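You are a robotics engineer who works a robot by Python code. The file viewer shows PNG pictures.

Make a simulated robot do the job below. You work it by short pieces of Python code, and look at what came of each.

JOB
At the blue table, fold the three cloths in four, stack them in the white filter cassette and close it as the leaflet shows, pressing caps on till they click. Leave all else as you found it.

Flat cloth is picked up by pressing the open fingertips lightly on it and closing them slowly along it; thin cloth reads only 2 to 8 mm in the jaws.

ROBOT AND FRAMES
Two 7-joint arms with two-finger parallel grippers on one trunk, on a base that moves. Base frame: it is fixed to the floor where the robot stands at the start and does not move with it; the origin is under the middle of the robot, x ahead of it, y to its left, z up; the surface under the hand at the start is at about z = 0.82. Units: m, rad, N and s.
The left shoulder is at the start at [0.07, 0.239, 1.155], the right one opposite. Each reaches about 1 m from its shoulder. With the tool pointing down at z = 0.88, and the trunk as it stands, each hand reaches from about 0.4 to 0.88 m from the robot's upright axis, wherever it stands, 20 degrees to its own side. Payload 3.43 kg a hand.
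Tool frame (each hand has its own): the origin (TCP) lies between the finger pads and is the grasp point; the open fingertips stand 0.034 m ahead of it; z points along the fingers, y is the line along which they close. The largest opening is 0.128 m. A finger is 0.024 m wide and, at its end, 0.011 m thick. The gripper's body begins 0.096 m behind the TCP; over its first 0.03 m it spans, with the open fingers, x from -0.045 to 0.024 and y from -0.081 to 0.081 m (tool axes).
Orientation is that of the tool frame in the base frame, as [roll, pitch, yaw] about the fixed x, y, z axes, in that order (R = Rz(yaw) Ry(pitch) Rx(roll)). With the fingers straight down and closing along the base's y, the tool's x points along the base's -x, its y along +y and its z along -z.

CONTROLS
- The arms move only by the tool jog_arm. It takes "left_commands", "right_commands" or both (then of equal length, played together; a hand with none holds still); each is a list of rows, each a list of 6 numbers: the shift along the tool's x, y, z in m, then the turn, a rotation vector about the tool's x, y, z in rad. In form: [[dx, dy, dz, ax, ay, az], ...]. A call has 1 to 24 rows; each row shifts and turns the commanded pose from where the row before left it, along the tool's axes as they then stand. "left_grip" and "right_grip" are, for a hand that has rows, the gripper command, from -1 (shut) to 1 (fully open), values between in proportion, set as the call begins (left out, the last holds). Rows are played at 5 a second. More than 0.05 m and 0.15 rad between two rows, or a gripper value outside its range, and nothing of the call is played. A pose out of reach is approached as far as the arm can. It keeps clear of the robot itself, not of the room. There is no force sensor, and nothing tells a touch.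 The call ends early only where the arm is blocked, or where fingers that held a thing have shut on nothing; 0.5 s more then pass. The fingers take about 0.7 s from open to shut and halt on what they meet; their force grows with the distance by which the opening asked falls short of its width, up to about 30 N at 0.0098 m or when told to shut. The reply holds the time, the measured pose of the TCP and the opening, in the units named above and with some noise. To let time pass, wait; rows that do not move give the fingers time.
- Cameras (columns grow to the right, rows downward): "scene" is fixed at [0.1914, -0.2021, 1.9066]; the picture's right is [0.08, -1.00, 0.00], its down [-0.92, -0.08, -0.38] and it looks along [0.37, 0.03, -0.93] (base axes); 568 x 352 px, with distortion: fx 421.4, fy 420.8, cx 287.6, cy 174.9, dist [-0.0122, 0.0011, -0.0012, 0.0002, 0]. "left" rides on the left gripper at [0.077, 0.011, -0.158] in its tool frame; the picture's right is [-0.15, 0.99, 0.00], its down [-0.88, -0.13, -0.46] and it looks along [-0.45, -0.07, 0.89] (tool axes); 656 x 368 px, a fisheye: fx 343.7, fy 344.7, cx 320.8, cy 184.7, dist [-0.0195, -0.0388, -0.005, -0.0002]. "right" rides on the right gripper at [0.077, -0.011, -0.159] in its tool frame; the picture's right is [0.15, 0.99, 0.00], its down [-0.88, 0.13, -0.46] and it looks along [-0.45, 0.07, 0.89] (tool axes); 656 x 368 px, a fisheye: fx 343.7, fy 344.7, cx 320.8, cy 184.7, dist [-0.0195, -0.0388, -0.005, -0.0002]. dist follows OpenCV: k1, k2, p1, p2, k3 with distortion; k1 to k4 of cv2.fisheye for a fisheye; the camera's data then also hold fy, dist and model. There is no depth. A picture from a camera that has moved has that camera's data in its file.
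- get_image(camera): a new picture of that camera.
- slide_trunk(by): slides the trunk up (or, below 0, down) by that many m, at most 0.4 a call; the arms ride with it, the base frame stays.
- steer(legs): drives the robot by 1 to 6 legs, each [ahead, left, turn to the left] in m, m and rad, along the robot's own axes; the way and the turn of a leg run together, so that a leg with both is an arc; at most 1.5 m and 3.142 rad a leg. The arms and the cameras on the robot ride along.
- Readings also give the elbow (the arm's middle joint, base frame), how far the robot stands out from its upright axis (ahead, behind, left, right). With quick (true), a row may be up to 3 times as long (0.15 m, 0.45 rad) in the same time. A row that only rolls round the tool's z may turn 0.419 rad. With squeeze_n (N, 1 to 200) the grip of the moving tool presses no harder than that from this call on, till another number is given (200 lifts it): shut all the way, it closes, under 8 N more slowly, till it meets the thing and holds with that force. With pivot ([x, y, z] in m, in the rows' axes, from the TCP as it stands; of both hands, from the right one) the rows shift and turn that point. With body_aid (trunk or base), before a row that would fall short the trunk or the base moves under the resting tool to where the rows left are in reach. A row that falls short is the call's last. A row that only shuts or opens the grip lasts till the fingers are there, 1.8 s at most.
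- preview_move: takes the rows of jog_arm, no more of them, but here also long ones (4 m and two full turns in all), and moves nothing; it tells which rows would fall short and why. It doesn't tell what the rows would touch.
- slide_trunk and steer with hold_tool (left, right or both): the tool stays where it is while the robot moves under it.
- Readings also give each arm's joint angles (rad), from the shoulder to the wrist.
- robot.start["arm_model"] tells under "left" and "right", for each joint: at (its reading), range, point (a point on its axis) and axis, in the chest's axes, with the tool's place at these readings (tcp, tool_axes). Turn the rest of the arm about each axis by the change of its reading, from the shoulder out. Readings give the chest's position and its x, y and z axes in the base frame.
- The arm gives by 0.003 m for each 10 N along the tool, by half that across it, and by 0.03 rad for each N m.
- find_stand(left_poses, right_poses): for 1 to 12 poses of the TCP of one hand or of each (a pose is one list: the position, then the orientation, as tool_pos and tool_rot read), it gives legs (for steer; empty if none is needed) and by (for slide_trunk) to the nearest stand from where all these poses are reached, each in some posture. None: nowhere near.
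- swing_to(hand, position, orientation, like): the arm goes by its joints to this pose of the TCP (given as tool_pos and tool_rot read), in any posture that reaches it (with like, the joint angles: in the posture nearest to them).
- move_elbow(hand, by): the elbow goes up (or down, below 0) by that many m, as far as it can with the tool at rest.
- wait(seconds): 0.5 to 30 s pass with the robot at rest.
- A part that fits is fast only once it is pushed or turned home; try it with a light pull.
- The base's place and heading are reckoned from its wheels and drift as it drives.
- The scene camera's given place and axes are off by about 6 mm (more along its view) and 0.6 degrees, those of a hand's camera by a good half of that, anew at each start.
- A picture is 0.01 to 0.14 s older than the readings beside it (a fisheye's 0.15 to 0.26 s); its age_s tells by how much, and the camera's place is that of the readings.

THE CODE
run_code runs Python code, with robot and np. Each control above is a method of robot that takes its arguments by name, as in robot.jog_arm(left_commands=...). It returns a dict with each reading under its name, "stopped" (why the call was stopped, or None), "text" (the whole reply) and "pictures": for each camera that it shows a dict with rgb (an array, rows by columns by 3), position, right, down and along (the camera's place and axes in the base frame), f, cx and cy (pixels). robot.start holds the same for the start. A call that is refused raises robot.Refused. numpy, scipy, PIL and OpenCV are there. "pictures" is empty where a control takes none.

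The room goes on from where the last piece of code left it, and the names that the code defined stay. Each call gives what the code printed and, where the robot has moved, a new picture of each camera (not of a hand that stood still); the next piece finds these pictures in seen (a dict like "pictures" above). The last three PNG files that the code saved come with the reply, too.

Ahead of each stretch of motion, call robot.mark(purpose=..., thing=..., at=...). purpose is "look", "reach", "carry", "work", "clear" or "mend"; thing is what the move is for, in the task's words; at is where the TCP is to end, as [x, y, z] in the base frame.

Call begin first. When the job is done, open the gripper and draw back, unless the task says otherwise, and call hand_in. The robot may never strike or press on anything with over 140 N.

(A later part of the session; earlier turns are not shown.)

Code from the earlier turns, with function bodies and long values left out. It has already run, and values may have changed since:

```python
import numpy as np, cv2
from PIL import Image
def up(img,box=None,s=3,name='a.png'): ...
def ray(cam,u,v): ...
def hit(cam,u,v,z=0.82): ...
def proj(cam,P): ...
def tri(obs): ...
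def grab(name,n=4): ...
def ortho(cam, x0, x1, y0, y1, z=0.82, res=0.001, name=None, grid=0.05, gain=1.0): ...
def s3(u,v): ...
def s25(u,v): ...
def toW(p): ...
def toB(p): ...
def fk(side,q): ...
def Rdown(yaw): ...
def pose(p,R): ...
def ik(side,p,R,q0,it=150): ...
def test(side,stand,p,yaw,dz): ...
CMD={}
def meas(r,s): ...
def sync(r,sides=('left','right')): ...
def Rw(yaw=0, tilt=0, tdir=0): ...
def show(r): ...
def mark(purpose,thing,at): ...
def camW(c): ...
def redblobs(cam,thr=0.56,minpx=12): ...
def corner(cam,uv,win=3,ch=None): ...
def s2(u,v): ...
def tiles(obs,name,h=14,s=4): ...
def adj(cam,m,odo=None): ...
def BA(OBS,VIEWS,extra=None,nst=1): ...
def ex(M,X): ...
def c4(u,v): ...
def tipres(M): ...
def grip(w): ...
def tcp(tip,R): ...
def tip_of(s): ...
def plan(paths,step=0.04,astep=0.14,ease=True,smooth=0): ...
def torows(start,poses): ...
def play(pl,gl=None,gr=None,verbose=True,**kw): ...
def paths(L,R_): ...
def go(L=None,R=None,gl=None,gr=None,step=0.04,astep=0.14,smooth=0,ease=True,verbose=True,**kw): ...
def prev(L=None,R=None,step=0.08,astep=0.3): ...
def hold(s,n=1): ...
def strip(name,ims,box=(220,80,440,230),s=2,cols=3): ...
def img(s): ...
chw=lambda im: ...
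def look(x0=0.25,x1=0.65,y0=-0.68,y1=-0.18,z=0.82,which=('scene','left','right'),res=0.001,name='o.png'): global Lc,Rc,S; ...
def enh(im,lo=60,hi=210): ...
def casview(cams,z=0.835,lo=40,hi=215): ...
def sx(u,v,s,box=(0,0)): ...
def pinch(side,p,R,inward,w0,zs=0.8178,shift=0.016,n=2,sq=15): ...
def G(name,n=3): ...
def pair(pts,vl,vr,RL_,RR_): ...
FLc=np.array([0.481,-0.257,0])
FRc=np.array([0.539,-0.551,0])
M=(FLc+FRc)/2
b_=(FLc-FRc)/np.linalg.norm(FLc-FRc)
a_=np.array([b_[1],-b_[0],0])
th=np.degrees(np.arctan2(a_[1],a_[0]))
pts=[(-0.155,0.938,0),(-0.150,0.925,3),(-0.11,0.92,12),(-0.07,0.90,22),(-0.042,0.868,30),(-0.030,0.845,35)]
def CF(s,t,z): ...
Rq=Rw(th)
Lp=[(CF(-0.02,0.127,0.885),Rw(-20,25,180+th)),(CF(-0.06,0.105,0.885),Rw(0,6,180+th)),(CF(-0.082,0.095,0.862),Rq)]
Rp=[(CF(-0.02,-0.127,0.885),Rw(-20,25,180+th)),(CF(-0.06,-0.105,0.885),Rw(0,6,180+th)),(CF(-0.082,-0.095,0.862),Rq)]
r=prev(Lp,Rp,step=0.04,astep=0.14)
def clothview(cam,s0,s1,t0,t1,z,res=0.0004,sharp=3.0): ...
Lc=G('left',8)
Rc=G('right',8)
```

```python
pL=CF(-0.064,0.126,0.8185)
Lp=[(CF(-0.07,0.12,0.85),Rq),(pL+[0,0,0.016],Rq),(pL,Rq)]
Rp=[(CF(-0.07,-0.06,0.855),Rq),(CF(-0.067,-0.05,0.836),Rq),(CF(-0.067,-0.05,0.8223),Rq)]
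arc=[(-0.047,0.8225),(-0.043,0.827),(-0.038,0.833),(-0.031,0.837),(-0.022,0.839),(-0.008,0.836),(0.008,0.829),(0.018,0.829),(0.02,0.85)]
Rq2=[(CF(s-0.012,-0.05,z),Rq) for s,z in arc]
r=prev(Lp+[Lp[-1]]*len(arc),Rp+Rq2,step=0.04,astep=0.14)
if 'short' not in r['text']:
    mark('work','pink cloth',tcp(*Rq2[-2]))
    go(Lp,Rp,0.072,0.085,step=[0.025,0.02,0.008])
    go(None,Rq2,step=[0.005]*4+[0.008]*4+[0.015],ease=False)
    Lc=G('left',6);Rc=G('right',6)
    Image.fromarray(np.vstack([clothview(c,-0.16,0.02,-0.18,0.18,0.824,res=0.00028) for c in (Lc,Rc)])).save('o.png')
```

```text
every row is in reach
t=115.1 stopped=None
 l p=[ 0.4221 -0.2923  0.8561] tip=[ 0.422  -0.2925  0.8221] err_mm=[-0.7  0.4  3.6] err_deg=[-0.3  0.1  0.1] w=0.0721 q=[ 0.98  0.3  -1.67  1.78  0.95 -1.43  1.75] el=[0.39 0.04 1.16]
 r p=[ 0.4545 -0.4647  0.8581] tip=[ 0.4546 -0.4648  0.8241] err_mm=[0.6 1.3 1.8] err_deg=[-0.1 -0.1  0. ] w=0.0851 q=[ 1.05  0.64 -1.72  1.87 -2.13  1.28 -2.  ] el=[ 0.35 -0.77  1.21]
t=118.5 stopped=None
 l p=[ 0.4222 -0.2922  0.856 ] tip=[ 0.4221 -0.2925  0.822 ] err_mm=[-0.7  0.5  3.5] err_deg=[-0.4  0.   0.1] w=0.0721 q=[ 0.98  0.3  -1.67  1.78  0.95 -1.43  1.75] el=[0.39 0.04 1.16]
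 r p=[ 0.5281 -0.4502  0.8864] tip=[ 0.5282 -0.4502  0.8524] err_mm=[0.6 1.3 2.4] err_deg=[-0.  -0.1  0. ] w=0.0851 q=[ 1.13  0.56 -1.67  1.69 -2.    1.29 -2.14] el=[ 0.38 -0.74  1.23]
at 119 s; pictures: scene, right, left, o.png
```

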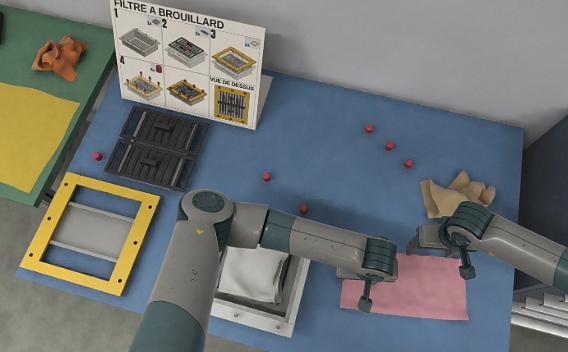

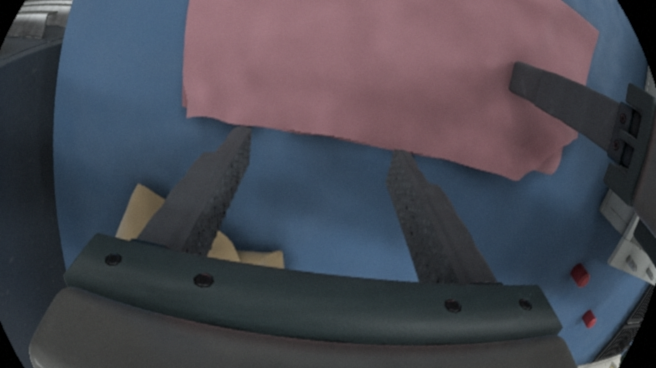

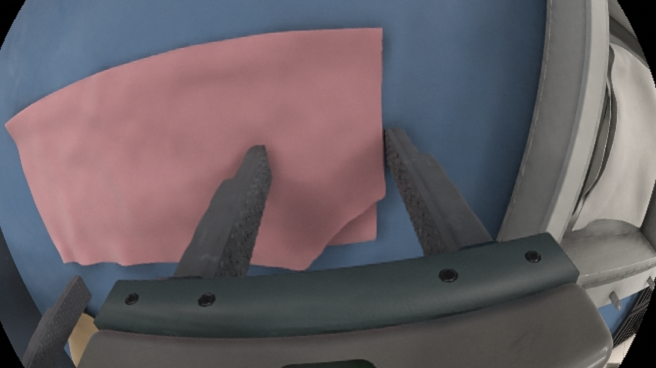

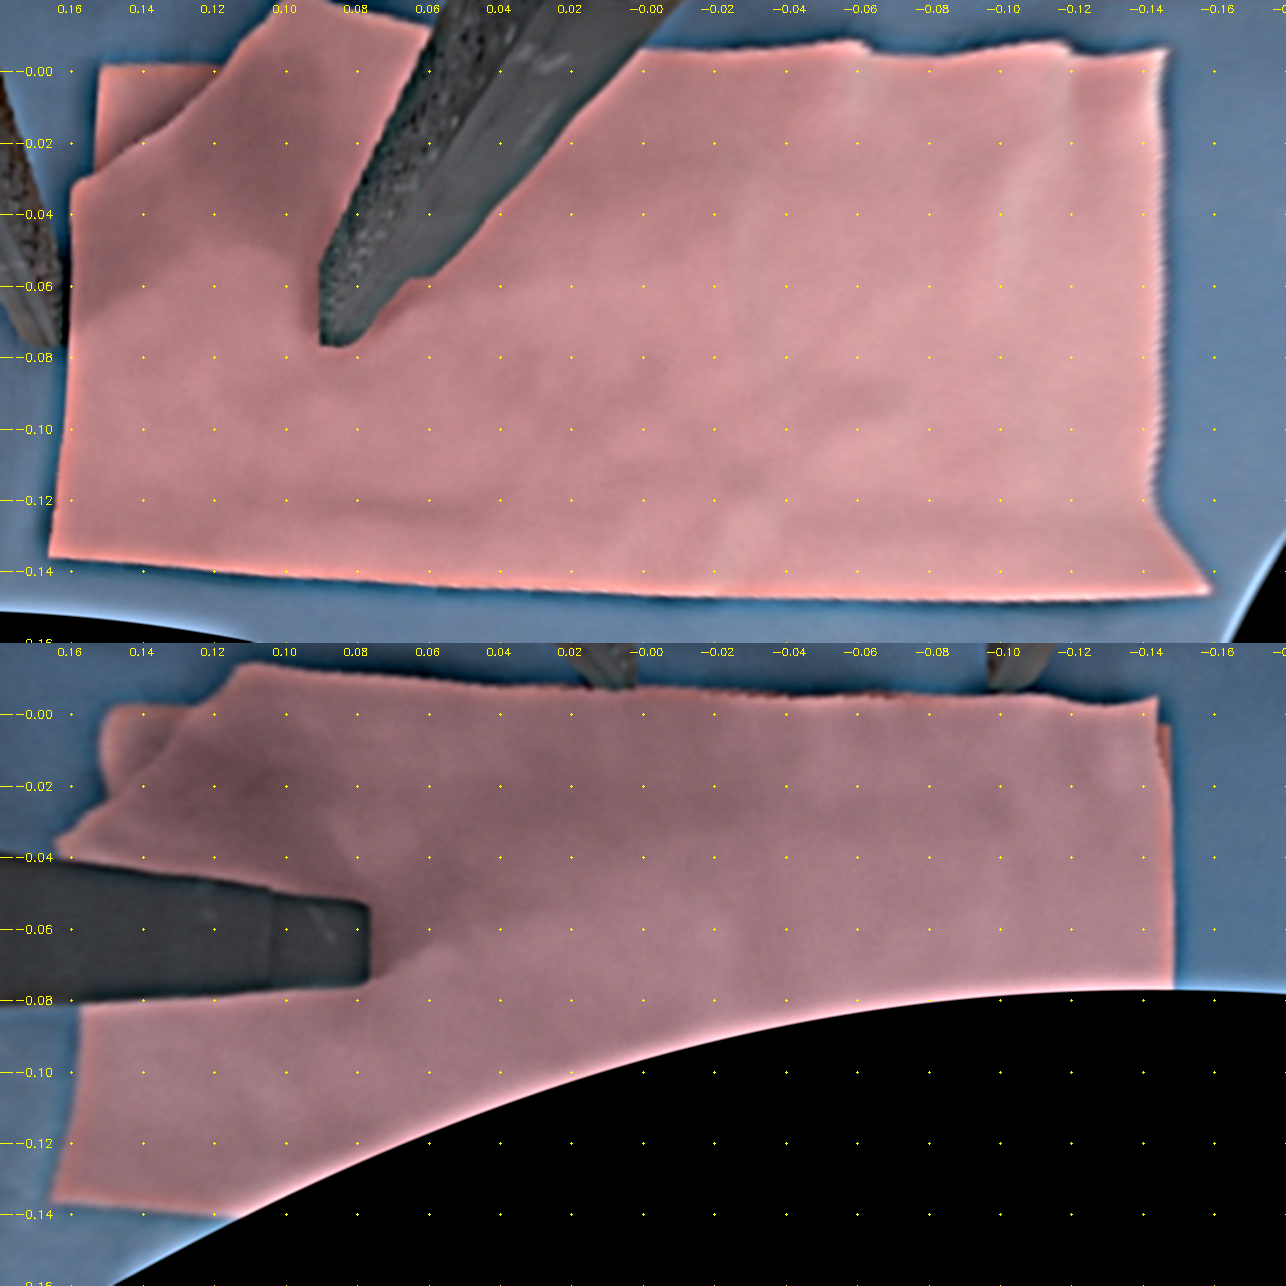

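```python
RRp=Rw(th,2,90+th);RLp=Rw(th,2,-90+th)
pR=CF(-0.062,-0.115,0.8172);pL=CF(-0.064,0.126,0.8180)
mark('reach','pink cloth',tcp(pR,RRp))
go(None,[(CF(-0.05,-0.11,0.85),RRp),(pR+[0,0,0.016],RRp),(pR,RRp)],None,0.072,step=[0.03,0.02,0.008],smooth=1)
IL=[img('left')];IR=[img('right')]
mark('work','pink cloth',tcp(pR+b_*0.027,RRp))
for i,w in enumerate((0.048,0.024,0.0)):
    go([(pL-b_*0.009*(i+1)-[0,0,0.0002*i],RLp)],[(pR+b_*0.009*(i+1)-[0,0,0.0002*i],RRp)],w,w,squeeze_n=15)
    IL.append(img('left'));IR.append(img('right'))
strip('t.png',[enh(i,20,190) for i in IL+IR],box=(200,20,460,270),cols=4,s=1.5)
```

```text
t=120.3 stopped=None
 l p=[ 0.4219 -0.2923  0.8561] tip=[ 0.4219 -0.2925  0.8221] err_mm=[-1.   0.5  3.6] err_deg=[-0.3 -0.1  0.1] w=0.0724 q=[ 0.98  0.3  -1.67  1.78  0.95 -1.43  1.75] el=[0.39 0.04 1.16]
 r p=[ 0.4722 -0.5287  0.8566] tip=[ 0.4721 -0.5277  0.8226] err_mm=[0.5 1.3 5.4] err_deg=[-0.3 -0.3 -0. ] w=0.0721 q=[ 1.05  0.77 -1.7   1.82 -2.07  1.19 -2.17] el=[ 0.32 -0.81  1.23]
t=121.7 stopped=None
 l p=[ 0.4237 -0.2994  0.8557] tip=[ 0.424  -0.3003  0.8217] err_mm=[-0.6  1.1  3.7] err_deg=[ 0.4 -0.1  0.4] w=0.0469 q=[ 0.97  0.3  -1.66  1.77  0.94 -1.41  1.75] el=[0.38 0.04 1.16]
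 r p=[ 0.4711 -0.5204  0.8563] tip=[ 0.4711 -0.5194  0.8223] err_mm=[1.2 0.8 5.1] err_deg=[-0.2 -0.3 -0.3] w=0.0458 q=[ 1.04  0.75 -1.7   1.83 -2.08  1.2  -2.15] el=[ 0.33 -0.8   1.22]
t=122.7 stopped=None
 l p=[ 0.425  -0.3087  0.8557] tip=[ 0.4254 -0.3098  0.8217] err_mm=[-1.1  0.6  3.9] err_deg=[ 0.1 -0.3  0.2] w=0.0283 q=[ 0.97  0.28 -1.66  1.76  0.94 -1.41  1.75] el=[0.39 0.03 1.15]
 r p=[ 0.4692 -0.5114  0.856 ] tip=[ 0.4693 -0.5104  0.822 ] err_mm=[1.1 0.9 5. ] err_deg=[-0.2 -0.5 -0.3] w=0.0266 q=[ 1.04  0.74 -1.7   1.83 -2.09  1.2  -2.13] el=[ 0.33 -0.8   1.22]
t=124.0 stopped=None
 l p=[ 0.427  -0.3172  0.856 ] tip=[ 0.4274 -0.3184  0.822 ] err_mm=[-0.9  0.9  4.4] err_deg=[-0.  -0.3  0.1] w=0.0101 q=[ 0.98  0.26 -1.67  1.74  0.94 -1.4   1.75] el=[0.39 0.02 1.16]
 r p=[ 0.4671 -0.5018  0.856 ] tip=[ 0.4671 -0.5007  0.822 ] err_mm=[0.7 1.7 5.2] err_deg=[-0.1 -0.3 -0. ] w=0.0035 q=[ 1.04  0.72 -1.7   1.83 -2.1   1.21 -2.11] el=[ 0.33 -0.79  1.22]
at 124 s; pictures: scene, right, left, t.png
```

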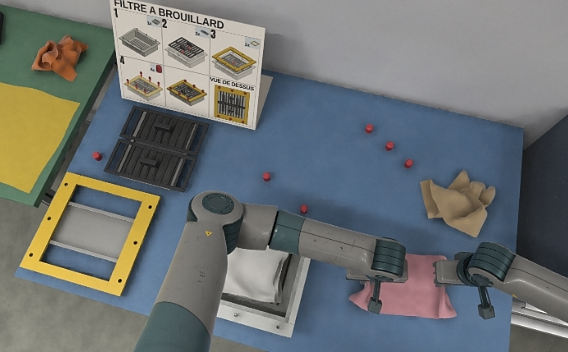

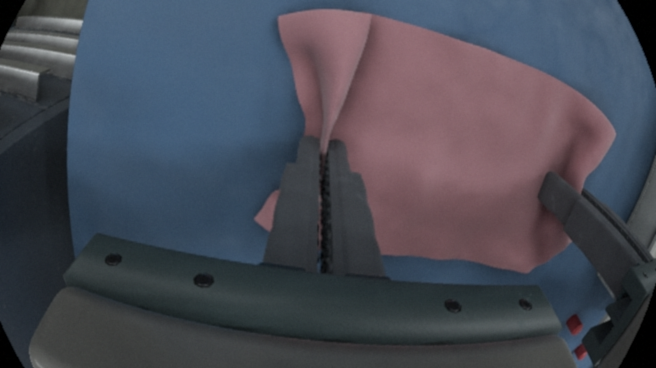

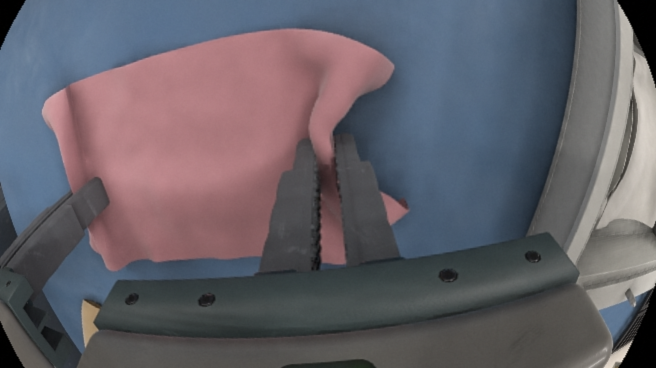

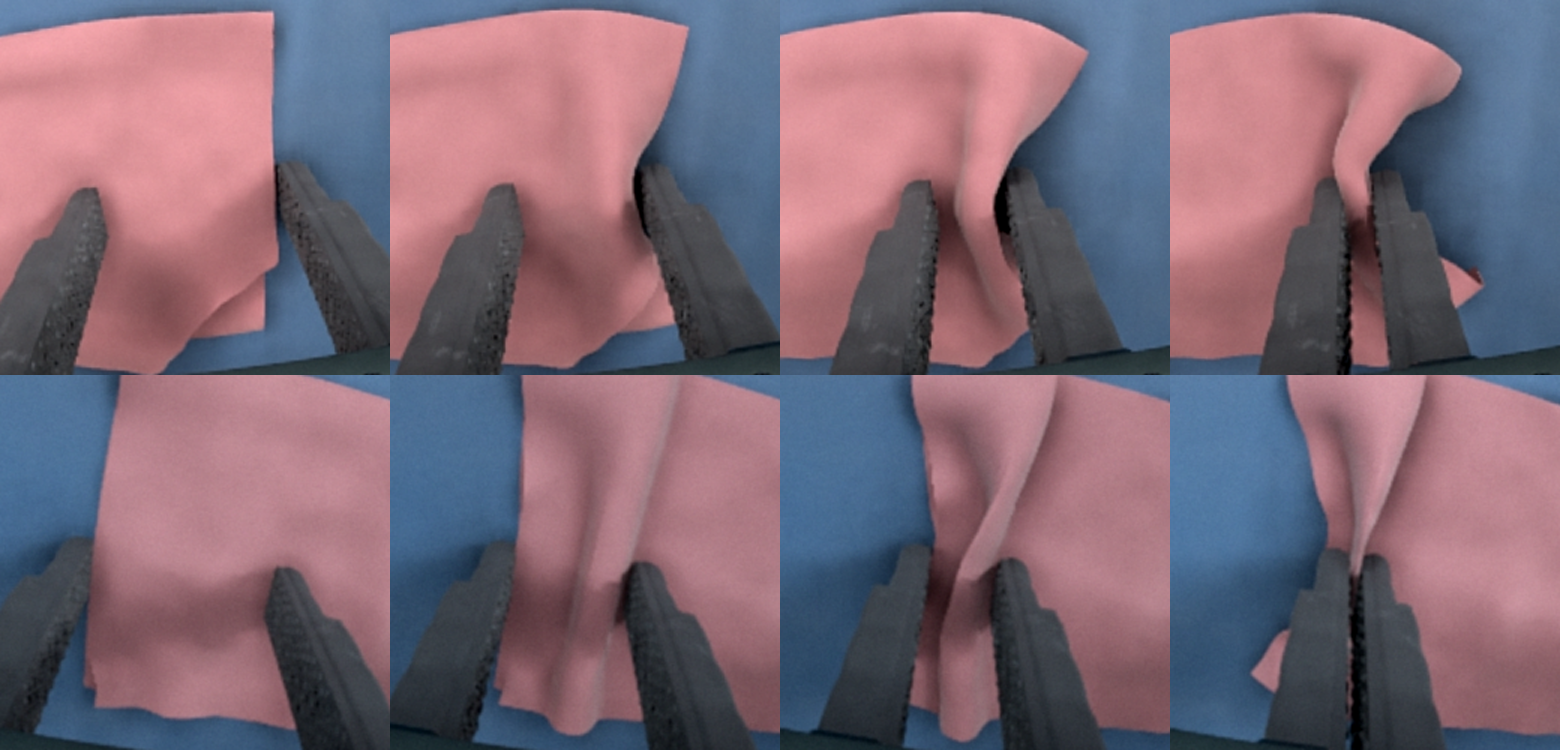

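```python
cen=(tip_of('left')+tip_of('right'))/2; print(cen)
def PAIR(c,ang,half,tl,tr,dzl=0,dzr=0):
    bb=np.array([-np.sin(np.radians(ang)),np.cos(np.radians(ang)),0]);c=np.asarray(c,float)
    return (c+bb*half+[0,0,dzl],Rw(ang,tl,ang-90)),(c-bb*half+[0,0,dzr],Rw(ang,tr,ang+90))
W_=[PAIR([cen[0],cen[1],0.85],th,0.090,8,8),PAIR([cen[0],cen[1]+0.003,0.90],th-2,0.080,20,20),PAIR([cen[0]-0.005,cen[1]+0.02,0.95],th-5,0.078,22,22)]
Lp=[w[0] for w in W_];Rp=[w[1] for w in W_]
r=prev(Lp,Rp,step=0.04,astep=0.14)
if 'short' not in r['text']:
    mark('carry','pink cloth',tcp(*Lp[-1]))
    go(Lp,Rp,step=0.02,astep=0.1,smooth=1)
    Lc=G('left',1);Rc=G('right',1);S=G('scene');up(enh(Lc['rgb'],30,200),None,2,'l.png');up(enh(Rc['rgb'],20,170),None,2,'r.png');up(S['rgb'],(320,210,500,330),7,'s.png')
```

```text
[ 0.44712677 -0.41079756  0.8172    ]
every row is in reach
t=126.3 stopped=None
 l p=[ 0.4319 -0.3001  0.9828] tip=[ 0.4333 -0.3128  0.9513] err_mm=[-0.5  0.5  1.3] err_deg=[-0.1 -0.   0.3] w=0.0101 q=[ 1.05  0.51 -1.5   2.08  1.04 -1.23  1.66] el=[0.38 0.12 1.2 ]
 r p=[ 0.4521 -0.4804  0.983 ] tip=[ 0.4507 -0.4676  0.9515] err_mm=[0.2 0.6 1.5] err_deg=[ 0.2  0.  -0. ] w=0.0032 q=[ 1.12  0.92 -1.54  2.05 -1.75  1.08 -2.17] el=[ 0.29 -0.86  1.27]
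at 126 s; pictures: scene, right, left, l.png, r.png, s.png
```

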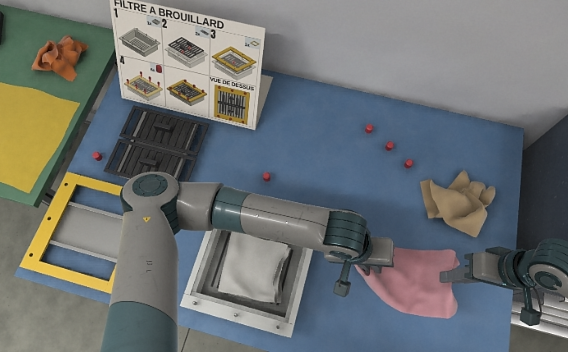

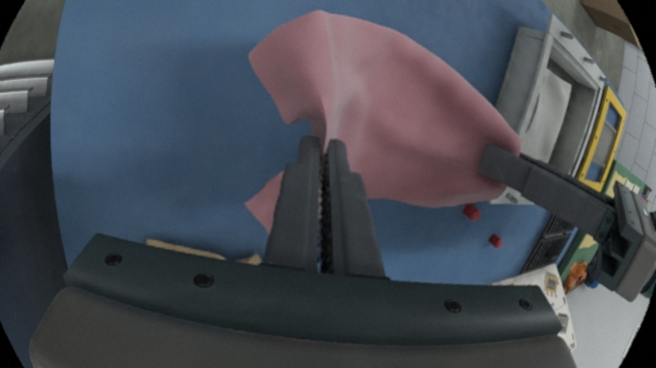

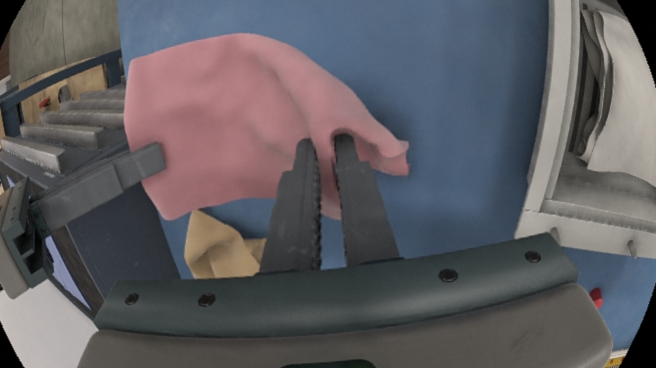

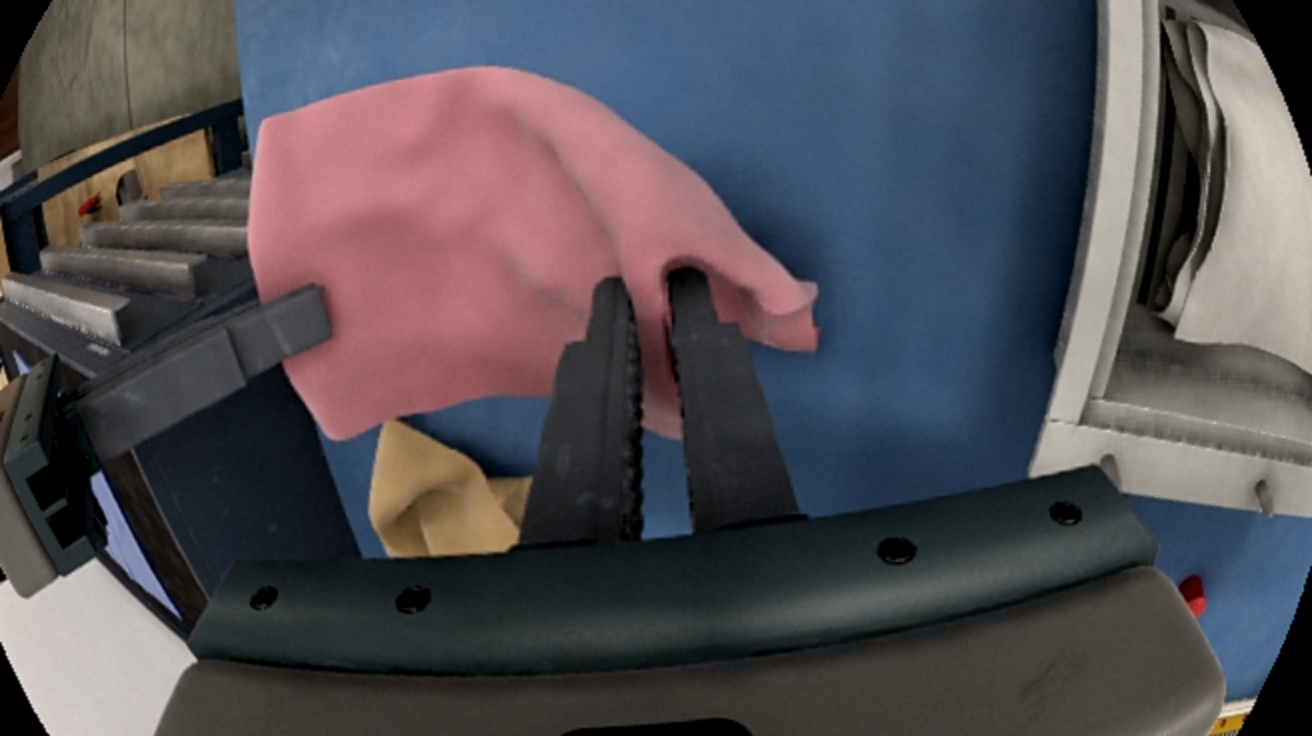

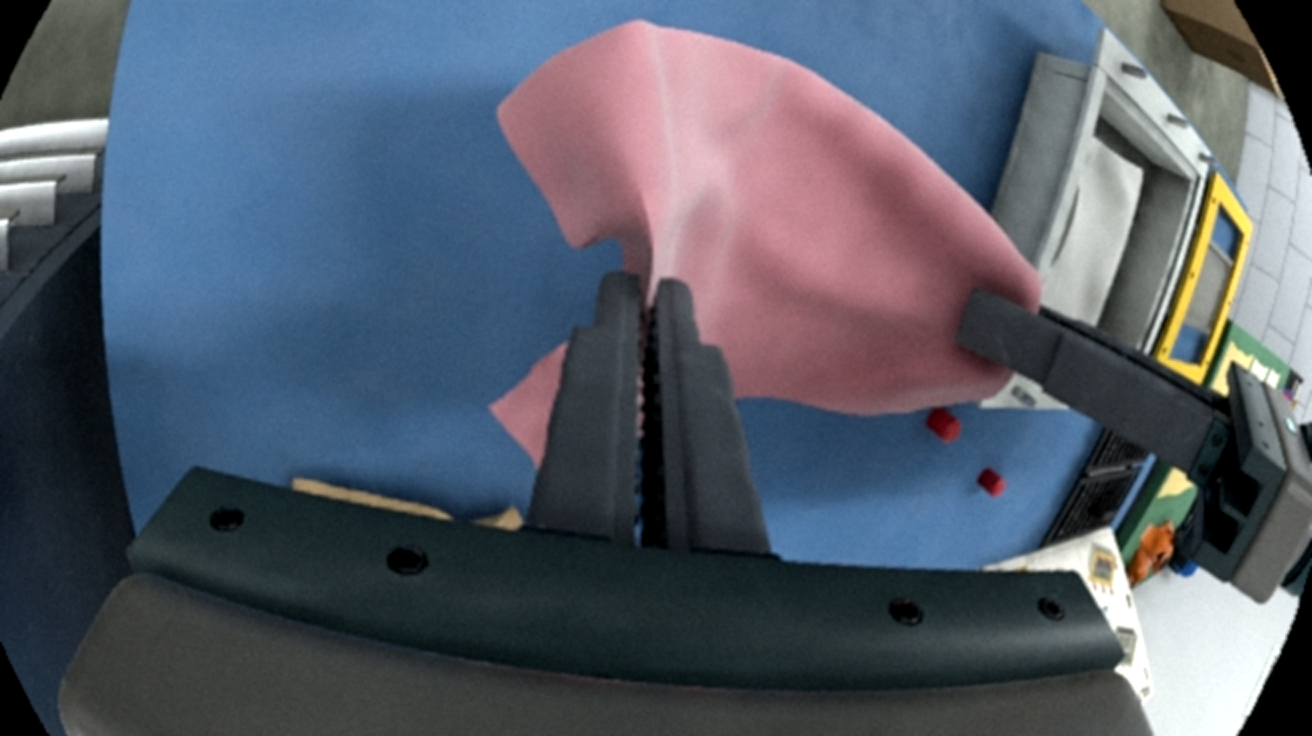

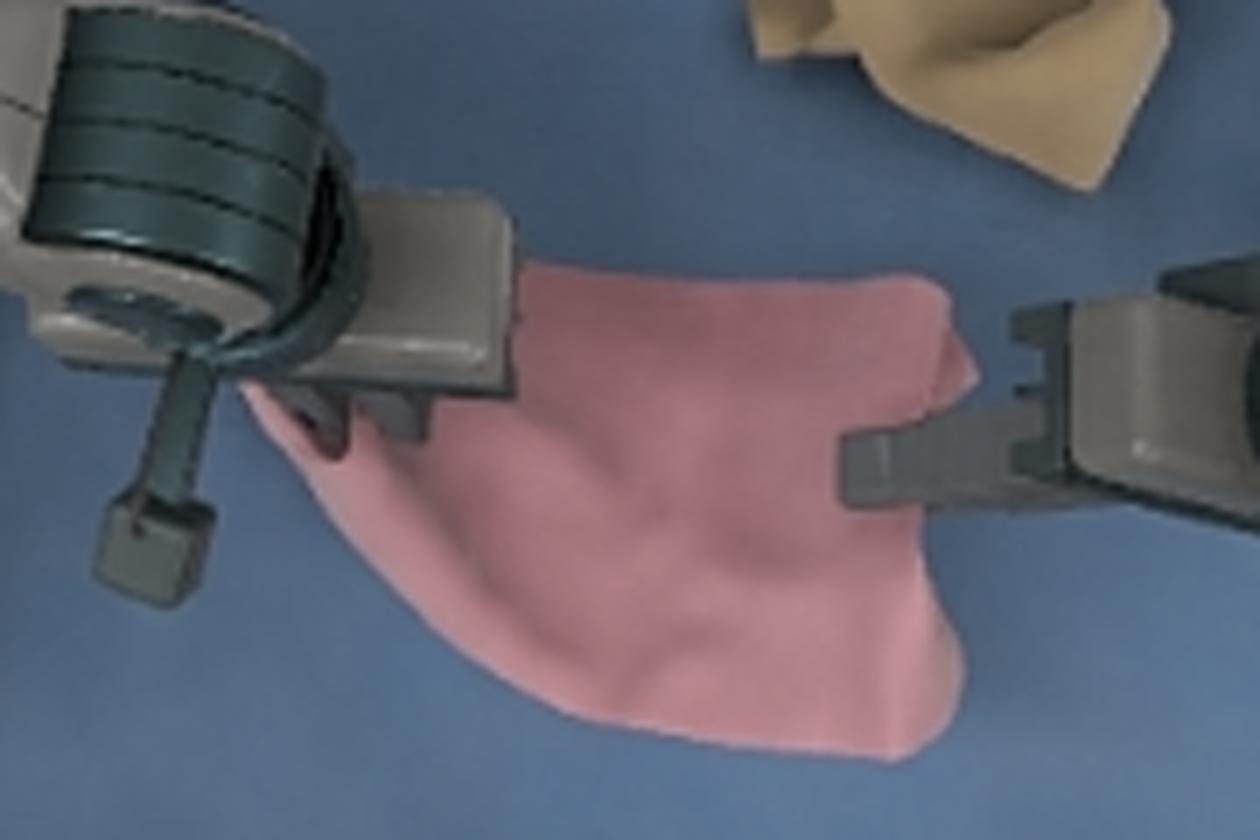

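```python
w1=PAIR([0.43,-0.33,1.005],4,0.079,22,22);w2=PAIR([0.397,-0.07,1.015],0,0.079,22,22)
Lp=[w1[0],w2[0],([0.39,0.085,1.005],Rw(0,25,-90)),([0.39,0.083,0.97],Rw(0,33,-90)),([0.39,0.076,0.942],Rw(0,40,-90))]
Rp=[w1[1],w2[1],([0.39,-0.068,0.99],Rw(0,18,90)),([0.39,-0.056,0.91],Rw(0,8,90)),([0.39,-0.049,0.852],Rw(0,2,90))]
r=prev(Lp,Rp,step=0.04,astep=0.14)
if 'short' not in r['text']:
    mark('carry','pink cloth',tcp(*Rp[-1]))
    go(Lp,Rp,step=[0.03,0.035,0.03,0.022,0.015],astep=0.1,smooth=2)
    Lc=G('left');Rc=G('right');up(enh(Lc['rgb'],30,200),None,2,'l.png');up(enh(Rc['rgb'],20,170),None,2,'r.png')
```

```text
every row is in reach
t=132.2 stopped=None
 l p=[0.3882 0.0977 0.969 ] tip=[0.3882 0.0758 0.943 ] err_mm=[-1.8 -0.2  1. ] err_deg=[-0.  0. -0.] w=0.0101 q=[ 0.85  1.4  -1.45  1.85  2.1  -0.84  0.01] el=[0.12 0.36 1.33]
 r p=[ 0.3904 -0.0472  0.8875] tip=[ 0.3905 -0.0461  0.8535] err_mm=[0.4 3.  1.5] err_deg=[-0.2 -0.2  0.1] w=0.0032 q=[ 1.07 -0.27 -1.78  1.31 -2.03  1.36 -1.47] el=[ 0.39 -0.39  1.2 ]
at 133 s; pictures: scene, right, left, l.png, r.png
```

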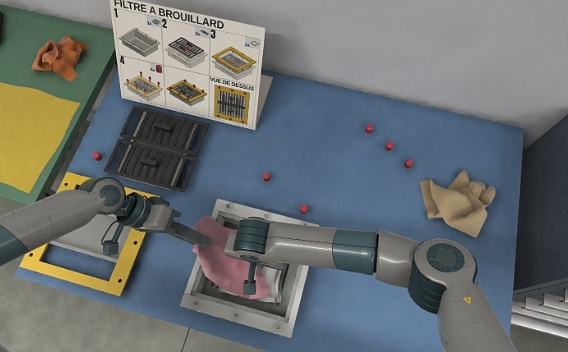

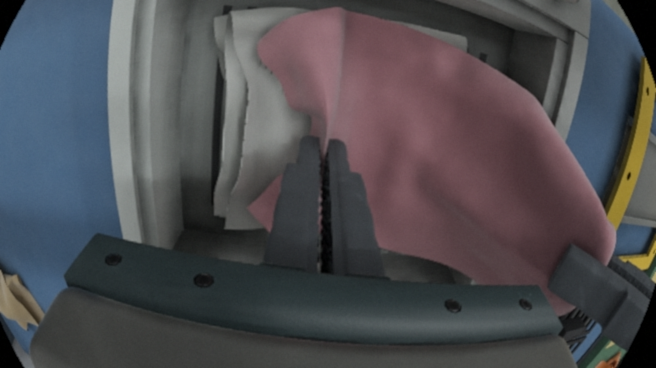

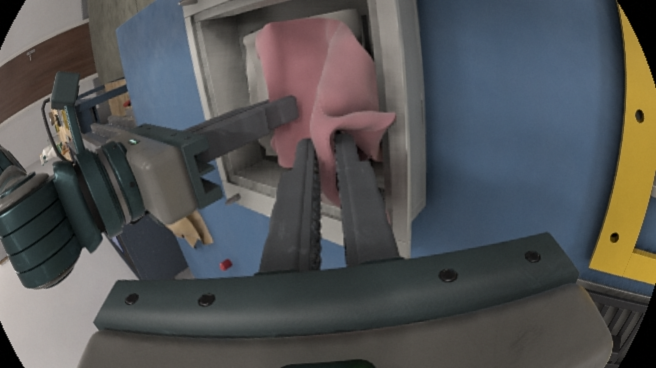

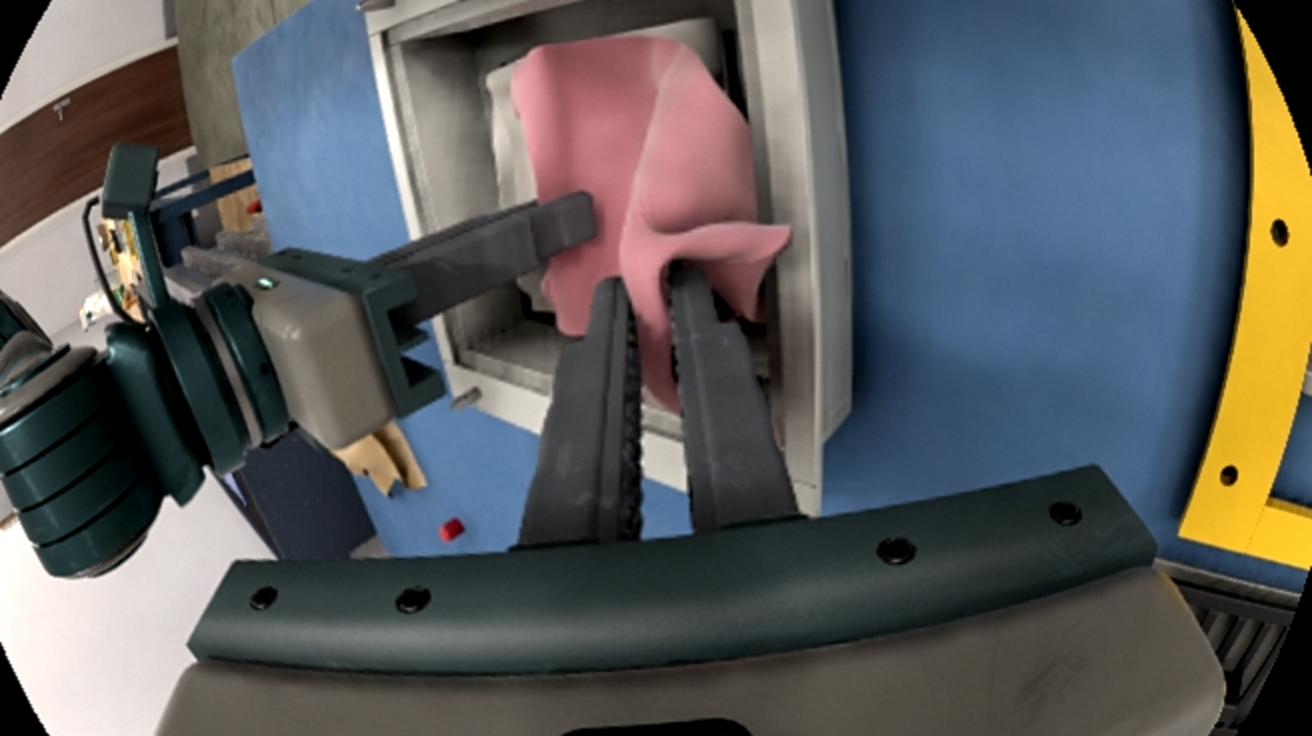

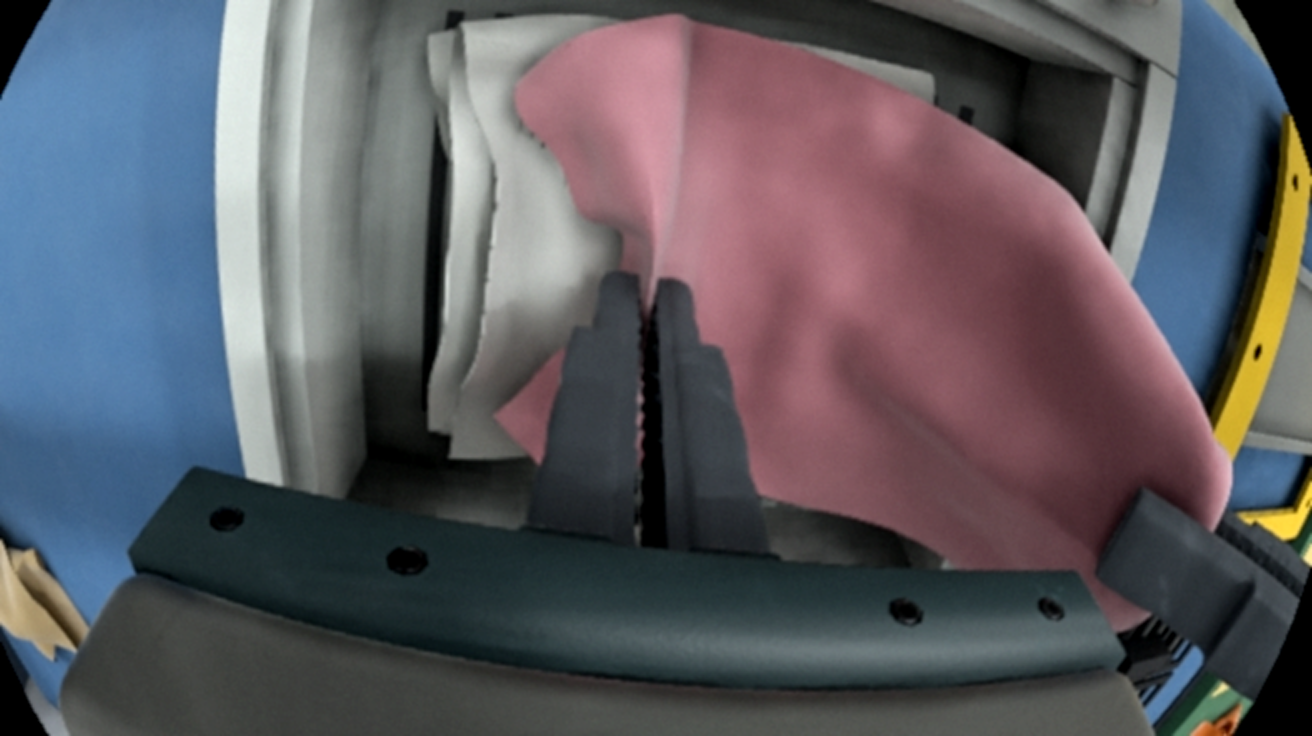

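```python
mark('clear','pink cloth',[0.39,-0.08,0.92])
go(None,[([0.39,-0.051,0.841],Rw(0))],step=0.01,verbose=False)
go(None,[([0.39,-0.065,0.841],Rw(0))],None,0.034)
go(None,[([0.39,-0.079,0.842],Rw(0)),([0.39,-0.080,0.88],Rw(0))],None,0.062,step=[0.006,0.02])
Lc=G('left');Rc=G('right');up(enh(Lc['rgb'],30,200),(150,0,480,260),4,'l.png');up(enh(Rc['rgb'],20,170),None,2,'r.png')
```

```text
t=135.8 stopped=None
 l p=[0.3884 0.0982 0.9688] tip=[0.3884 0.0764 0.9428] err_mm=[-1.6  0.4  0.8] err_deg=[-0.  0. -0.] w=0.0101 q=[ 0.85  1.4  -1.45  1.85  2.1  -0.84  0.01] el=[0.12 0.36 1.33]
 r p=[ 0.3905 -0.0639  0.8764] tip=[ 0.3905 -0.064   0.8424] err_mm=[0.5 1.1 1.4] err_deg=[-0.2 -0.   0.1] w=0.0339 q=[ 1.07 -0.26 -1.8   1.32 -2.03  1.38 -1.47] el=[ 0.39 -0.4   1.19]
t=137.5 stopped=None
 l p=[0.3886 0.098  0.969 ] tip=[0.3886 0.0761 0.943 ] err_mm=[-1.4  0.1  1. ] err_deg=[-0.  0. -0.] w=0.0101 q=[ 0.86  1.4  -1.45  1.85  2.1  -0.84  0.01] el=[0.12 0.36 1.33]
 r p=[ 0.3904 -0.0792  0.9153] tip=[ 0.3903 -0.0793  0.8813] err_mm=[0.4 0.8 1.3] err_deg=[-0.2  0.1 -0. ] w=0.0619 q=[ 1.12 -0.21 -1.76  1.44 -2.    1.44 -1.42] el=[ 0.41 -0.41  1.21]
at 137 s; pictures: scene, right, l.png, r.png
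```

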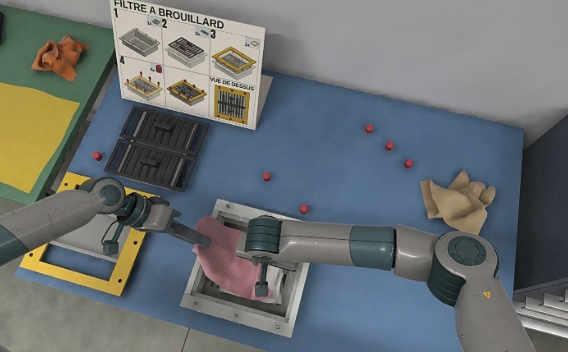

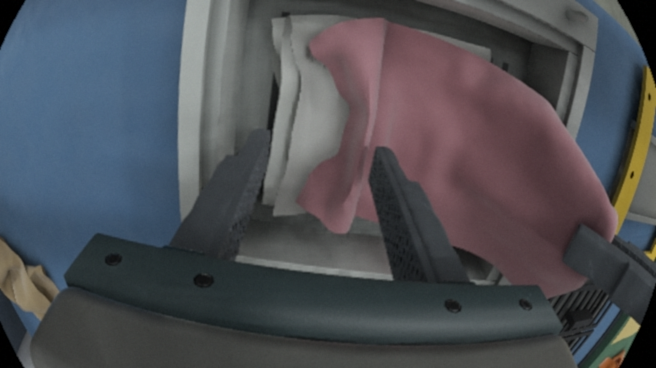

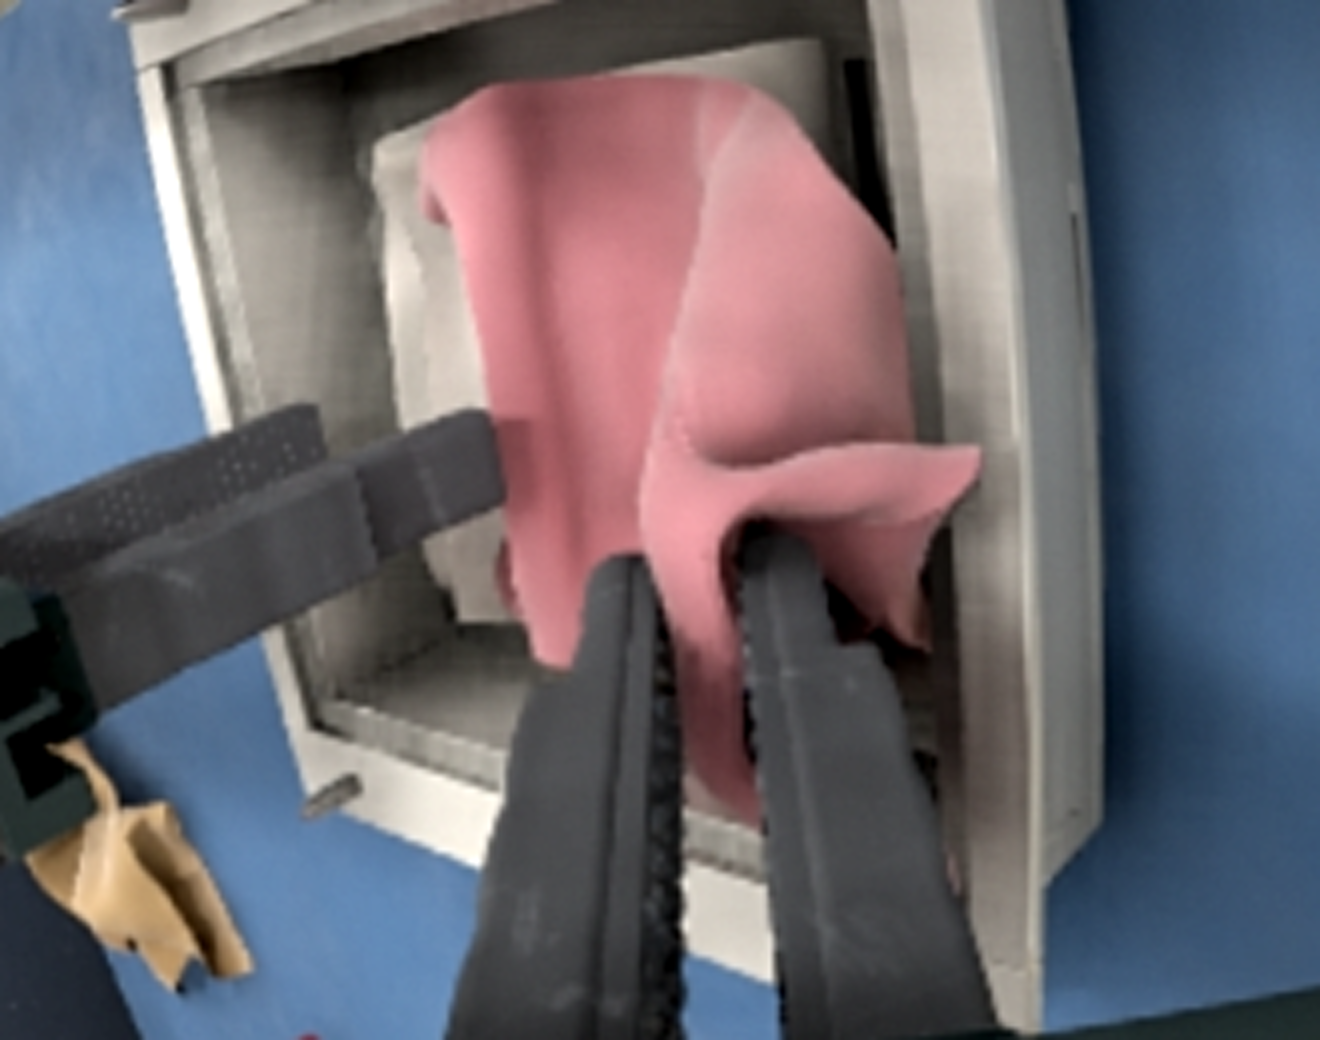

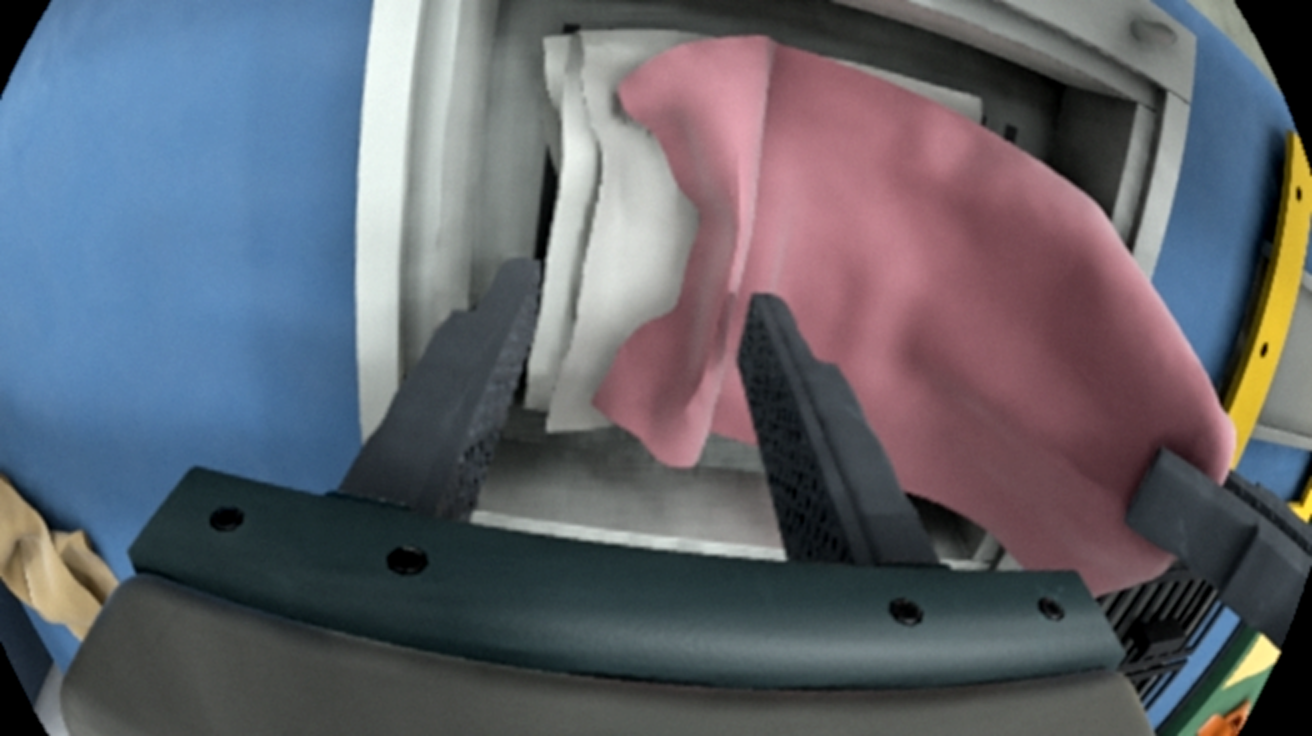

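```python
print(tri([(Rc,*s2(618,95)),(Lc,*sx(425,200,4,(150,0)))]),tri([(Rc,*s2(690,466)),(Lc,*sx(545,668,4,(150,0)))]),tri([(Rc,*s2(770,38)),(Lc,*sx(510,84,4,(150,0)))]))
print(tri([(Rc,*s2(547,431)),(Lc,*sx(455,620,4,(150,0)))]),tri([(Rc,*s2(981,98)),(Lc,*sx(822,40,4,(150,0)))]))
casview([Rc,Lc],z=0.85,lo=20,hi=190)
```

```text
(array([ 0.33022736, -0.09657877,  0.84193621]), [0.0008, 0.0008]) (array([ 0.45285018, -0.05233188,  0.86755939]), [0.0007, 0.0007]) (array([ 0.3026308 , -0.05118426,  0.84537173]), [0.0005, 0.0005])
(array([ 0.45351075, -0.1057119 ,  0.85416989]), [0.0003, 0.0003]) (array([0.30305097, 0.03413687, 0.83307104]), [0.0001, 0.0001])
at 137 s; pictures: o.png
```

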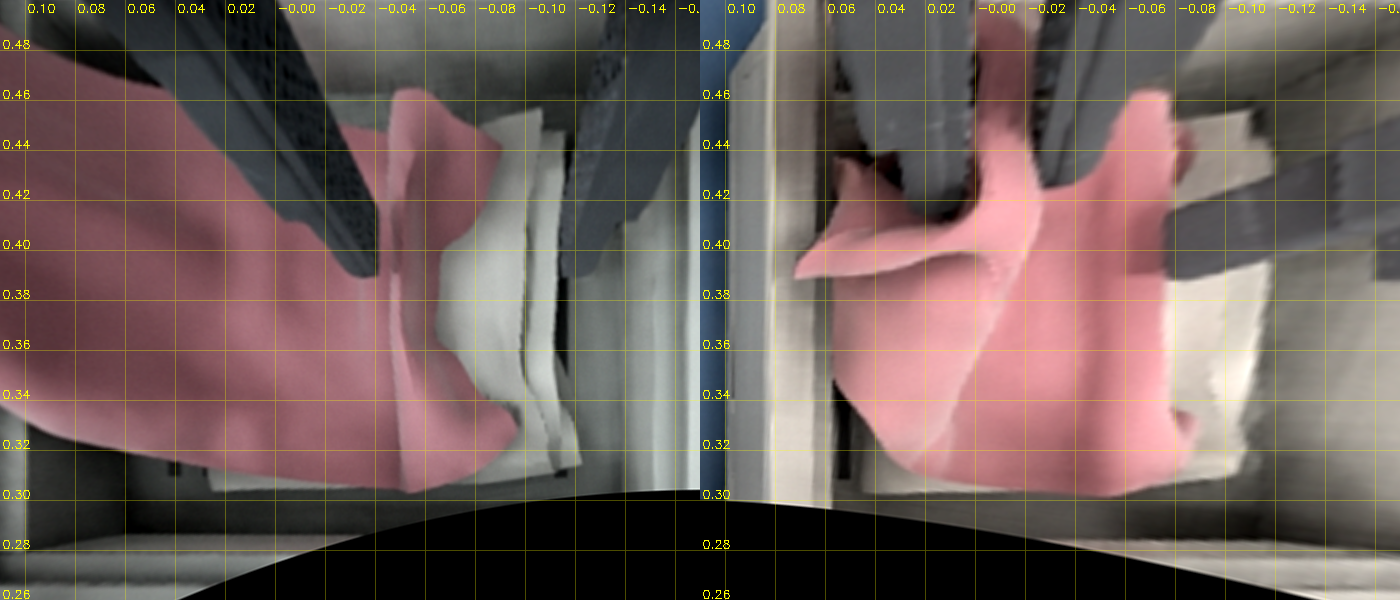

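```python
Rk=Rw(-90)
Rp=[([0.386,-0.082,0.895],Rw(-45)),([0.383,-0.079,0.885],Rk),([0.383,-0.078,0.855],Rk),([0.383,-0.078,0.839],Rk),([0.383,-0.095,0.840],Rk),([0.383,-0.108,0.842],Rk),([0.383,-0.112,0.865],Rk),([0.385,-0.125,0.915],Rk)]
r=prev(None,Rp,step=0.04,astep=0.14)
if 'short' not in r['text']:
    mark('work','pink cloth',[0.383,-0.108,0.876])
    go(None,Rp,None,0.088,step=[0.03,0.03,0.02,0.008,0.007,0.007,0.015,0.025])
    Lc=G('left');Rc=G('right');casview([Rc,Lc],z=0.847,lo=20,hi=190)
```

```text
every row is in reach
t=142.7 stopped=None
 l p=[0.3886 0.098  0.9689] tip=[0.3886 0.0761 0.9429] err_mm=[-1.4  0.1  0.9] err_deg=[-0.  0. -0.] w=0.0101 q=[ 0.86  1.4  -1.45  1.85  2.1  -0.85  0.01] el=[0.12 0.36 1.33]
 r p=[ 0.3854 -0.1241  0.9495] tip=[ 0.3854 -0.1241  0.9155] err_mm=[0.4 0.9 0.5] err_deg=[ 0.   0.  -0.2] w=0.0882 q=[ 0.96 -0.09 -1.5   1.65 -2.17  1.72  0.1 ] el=[ 0.39 -0.46  1.16]
at 143 s; pictures: scene, right, o.png
```

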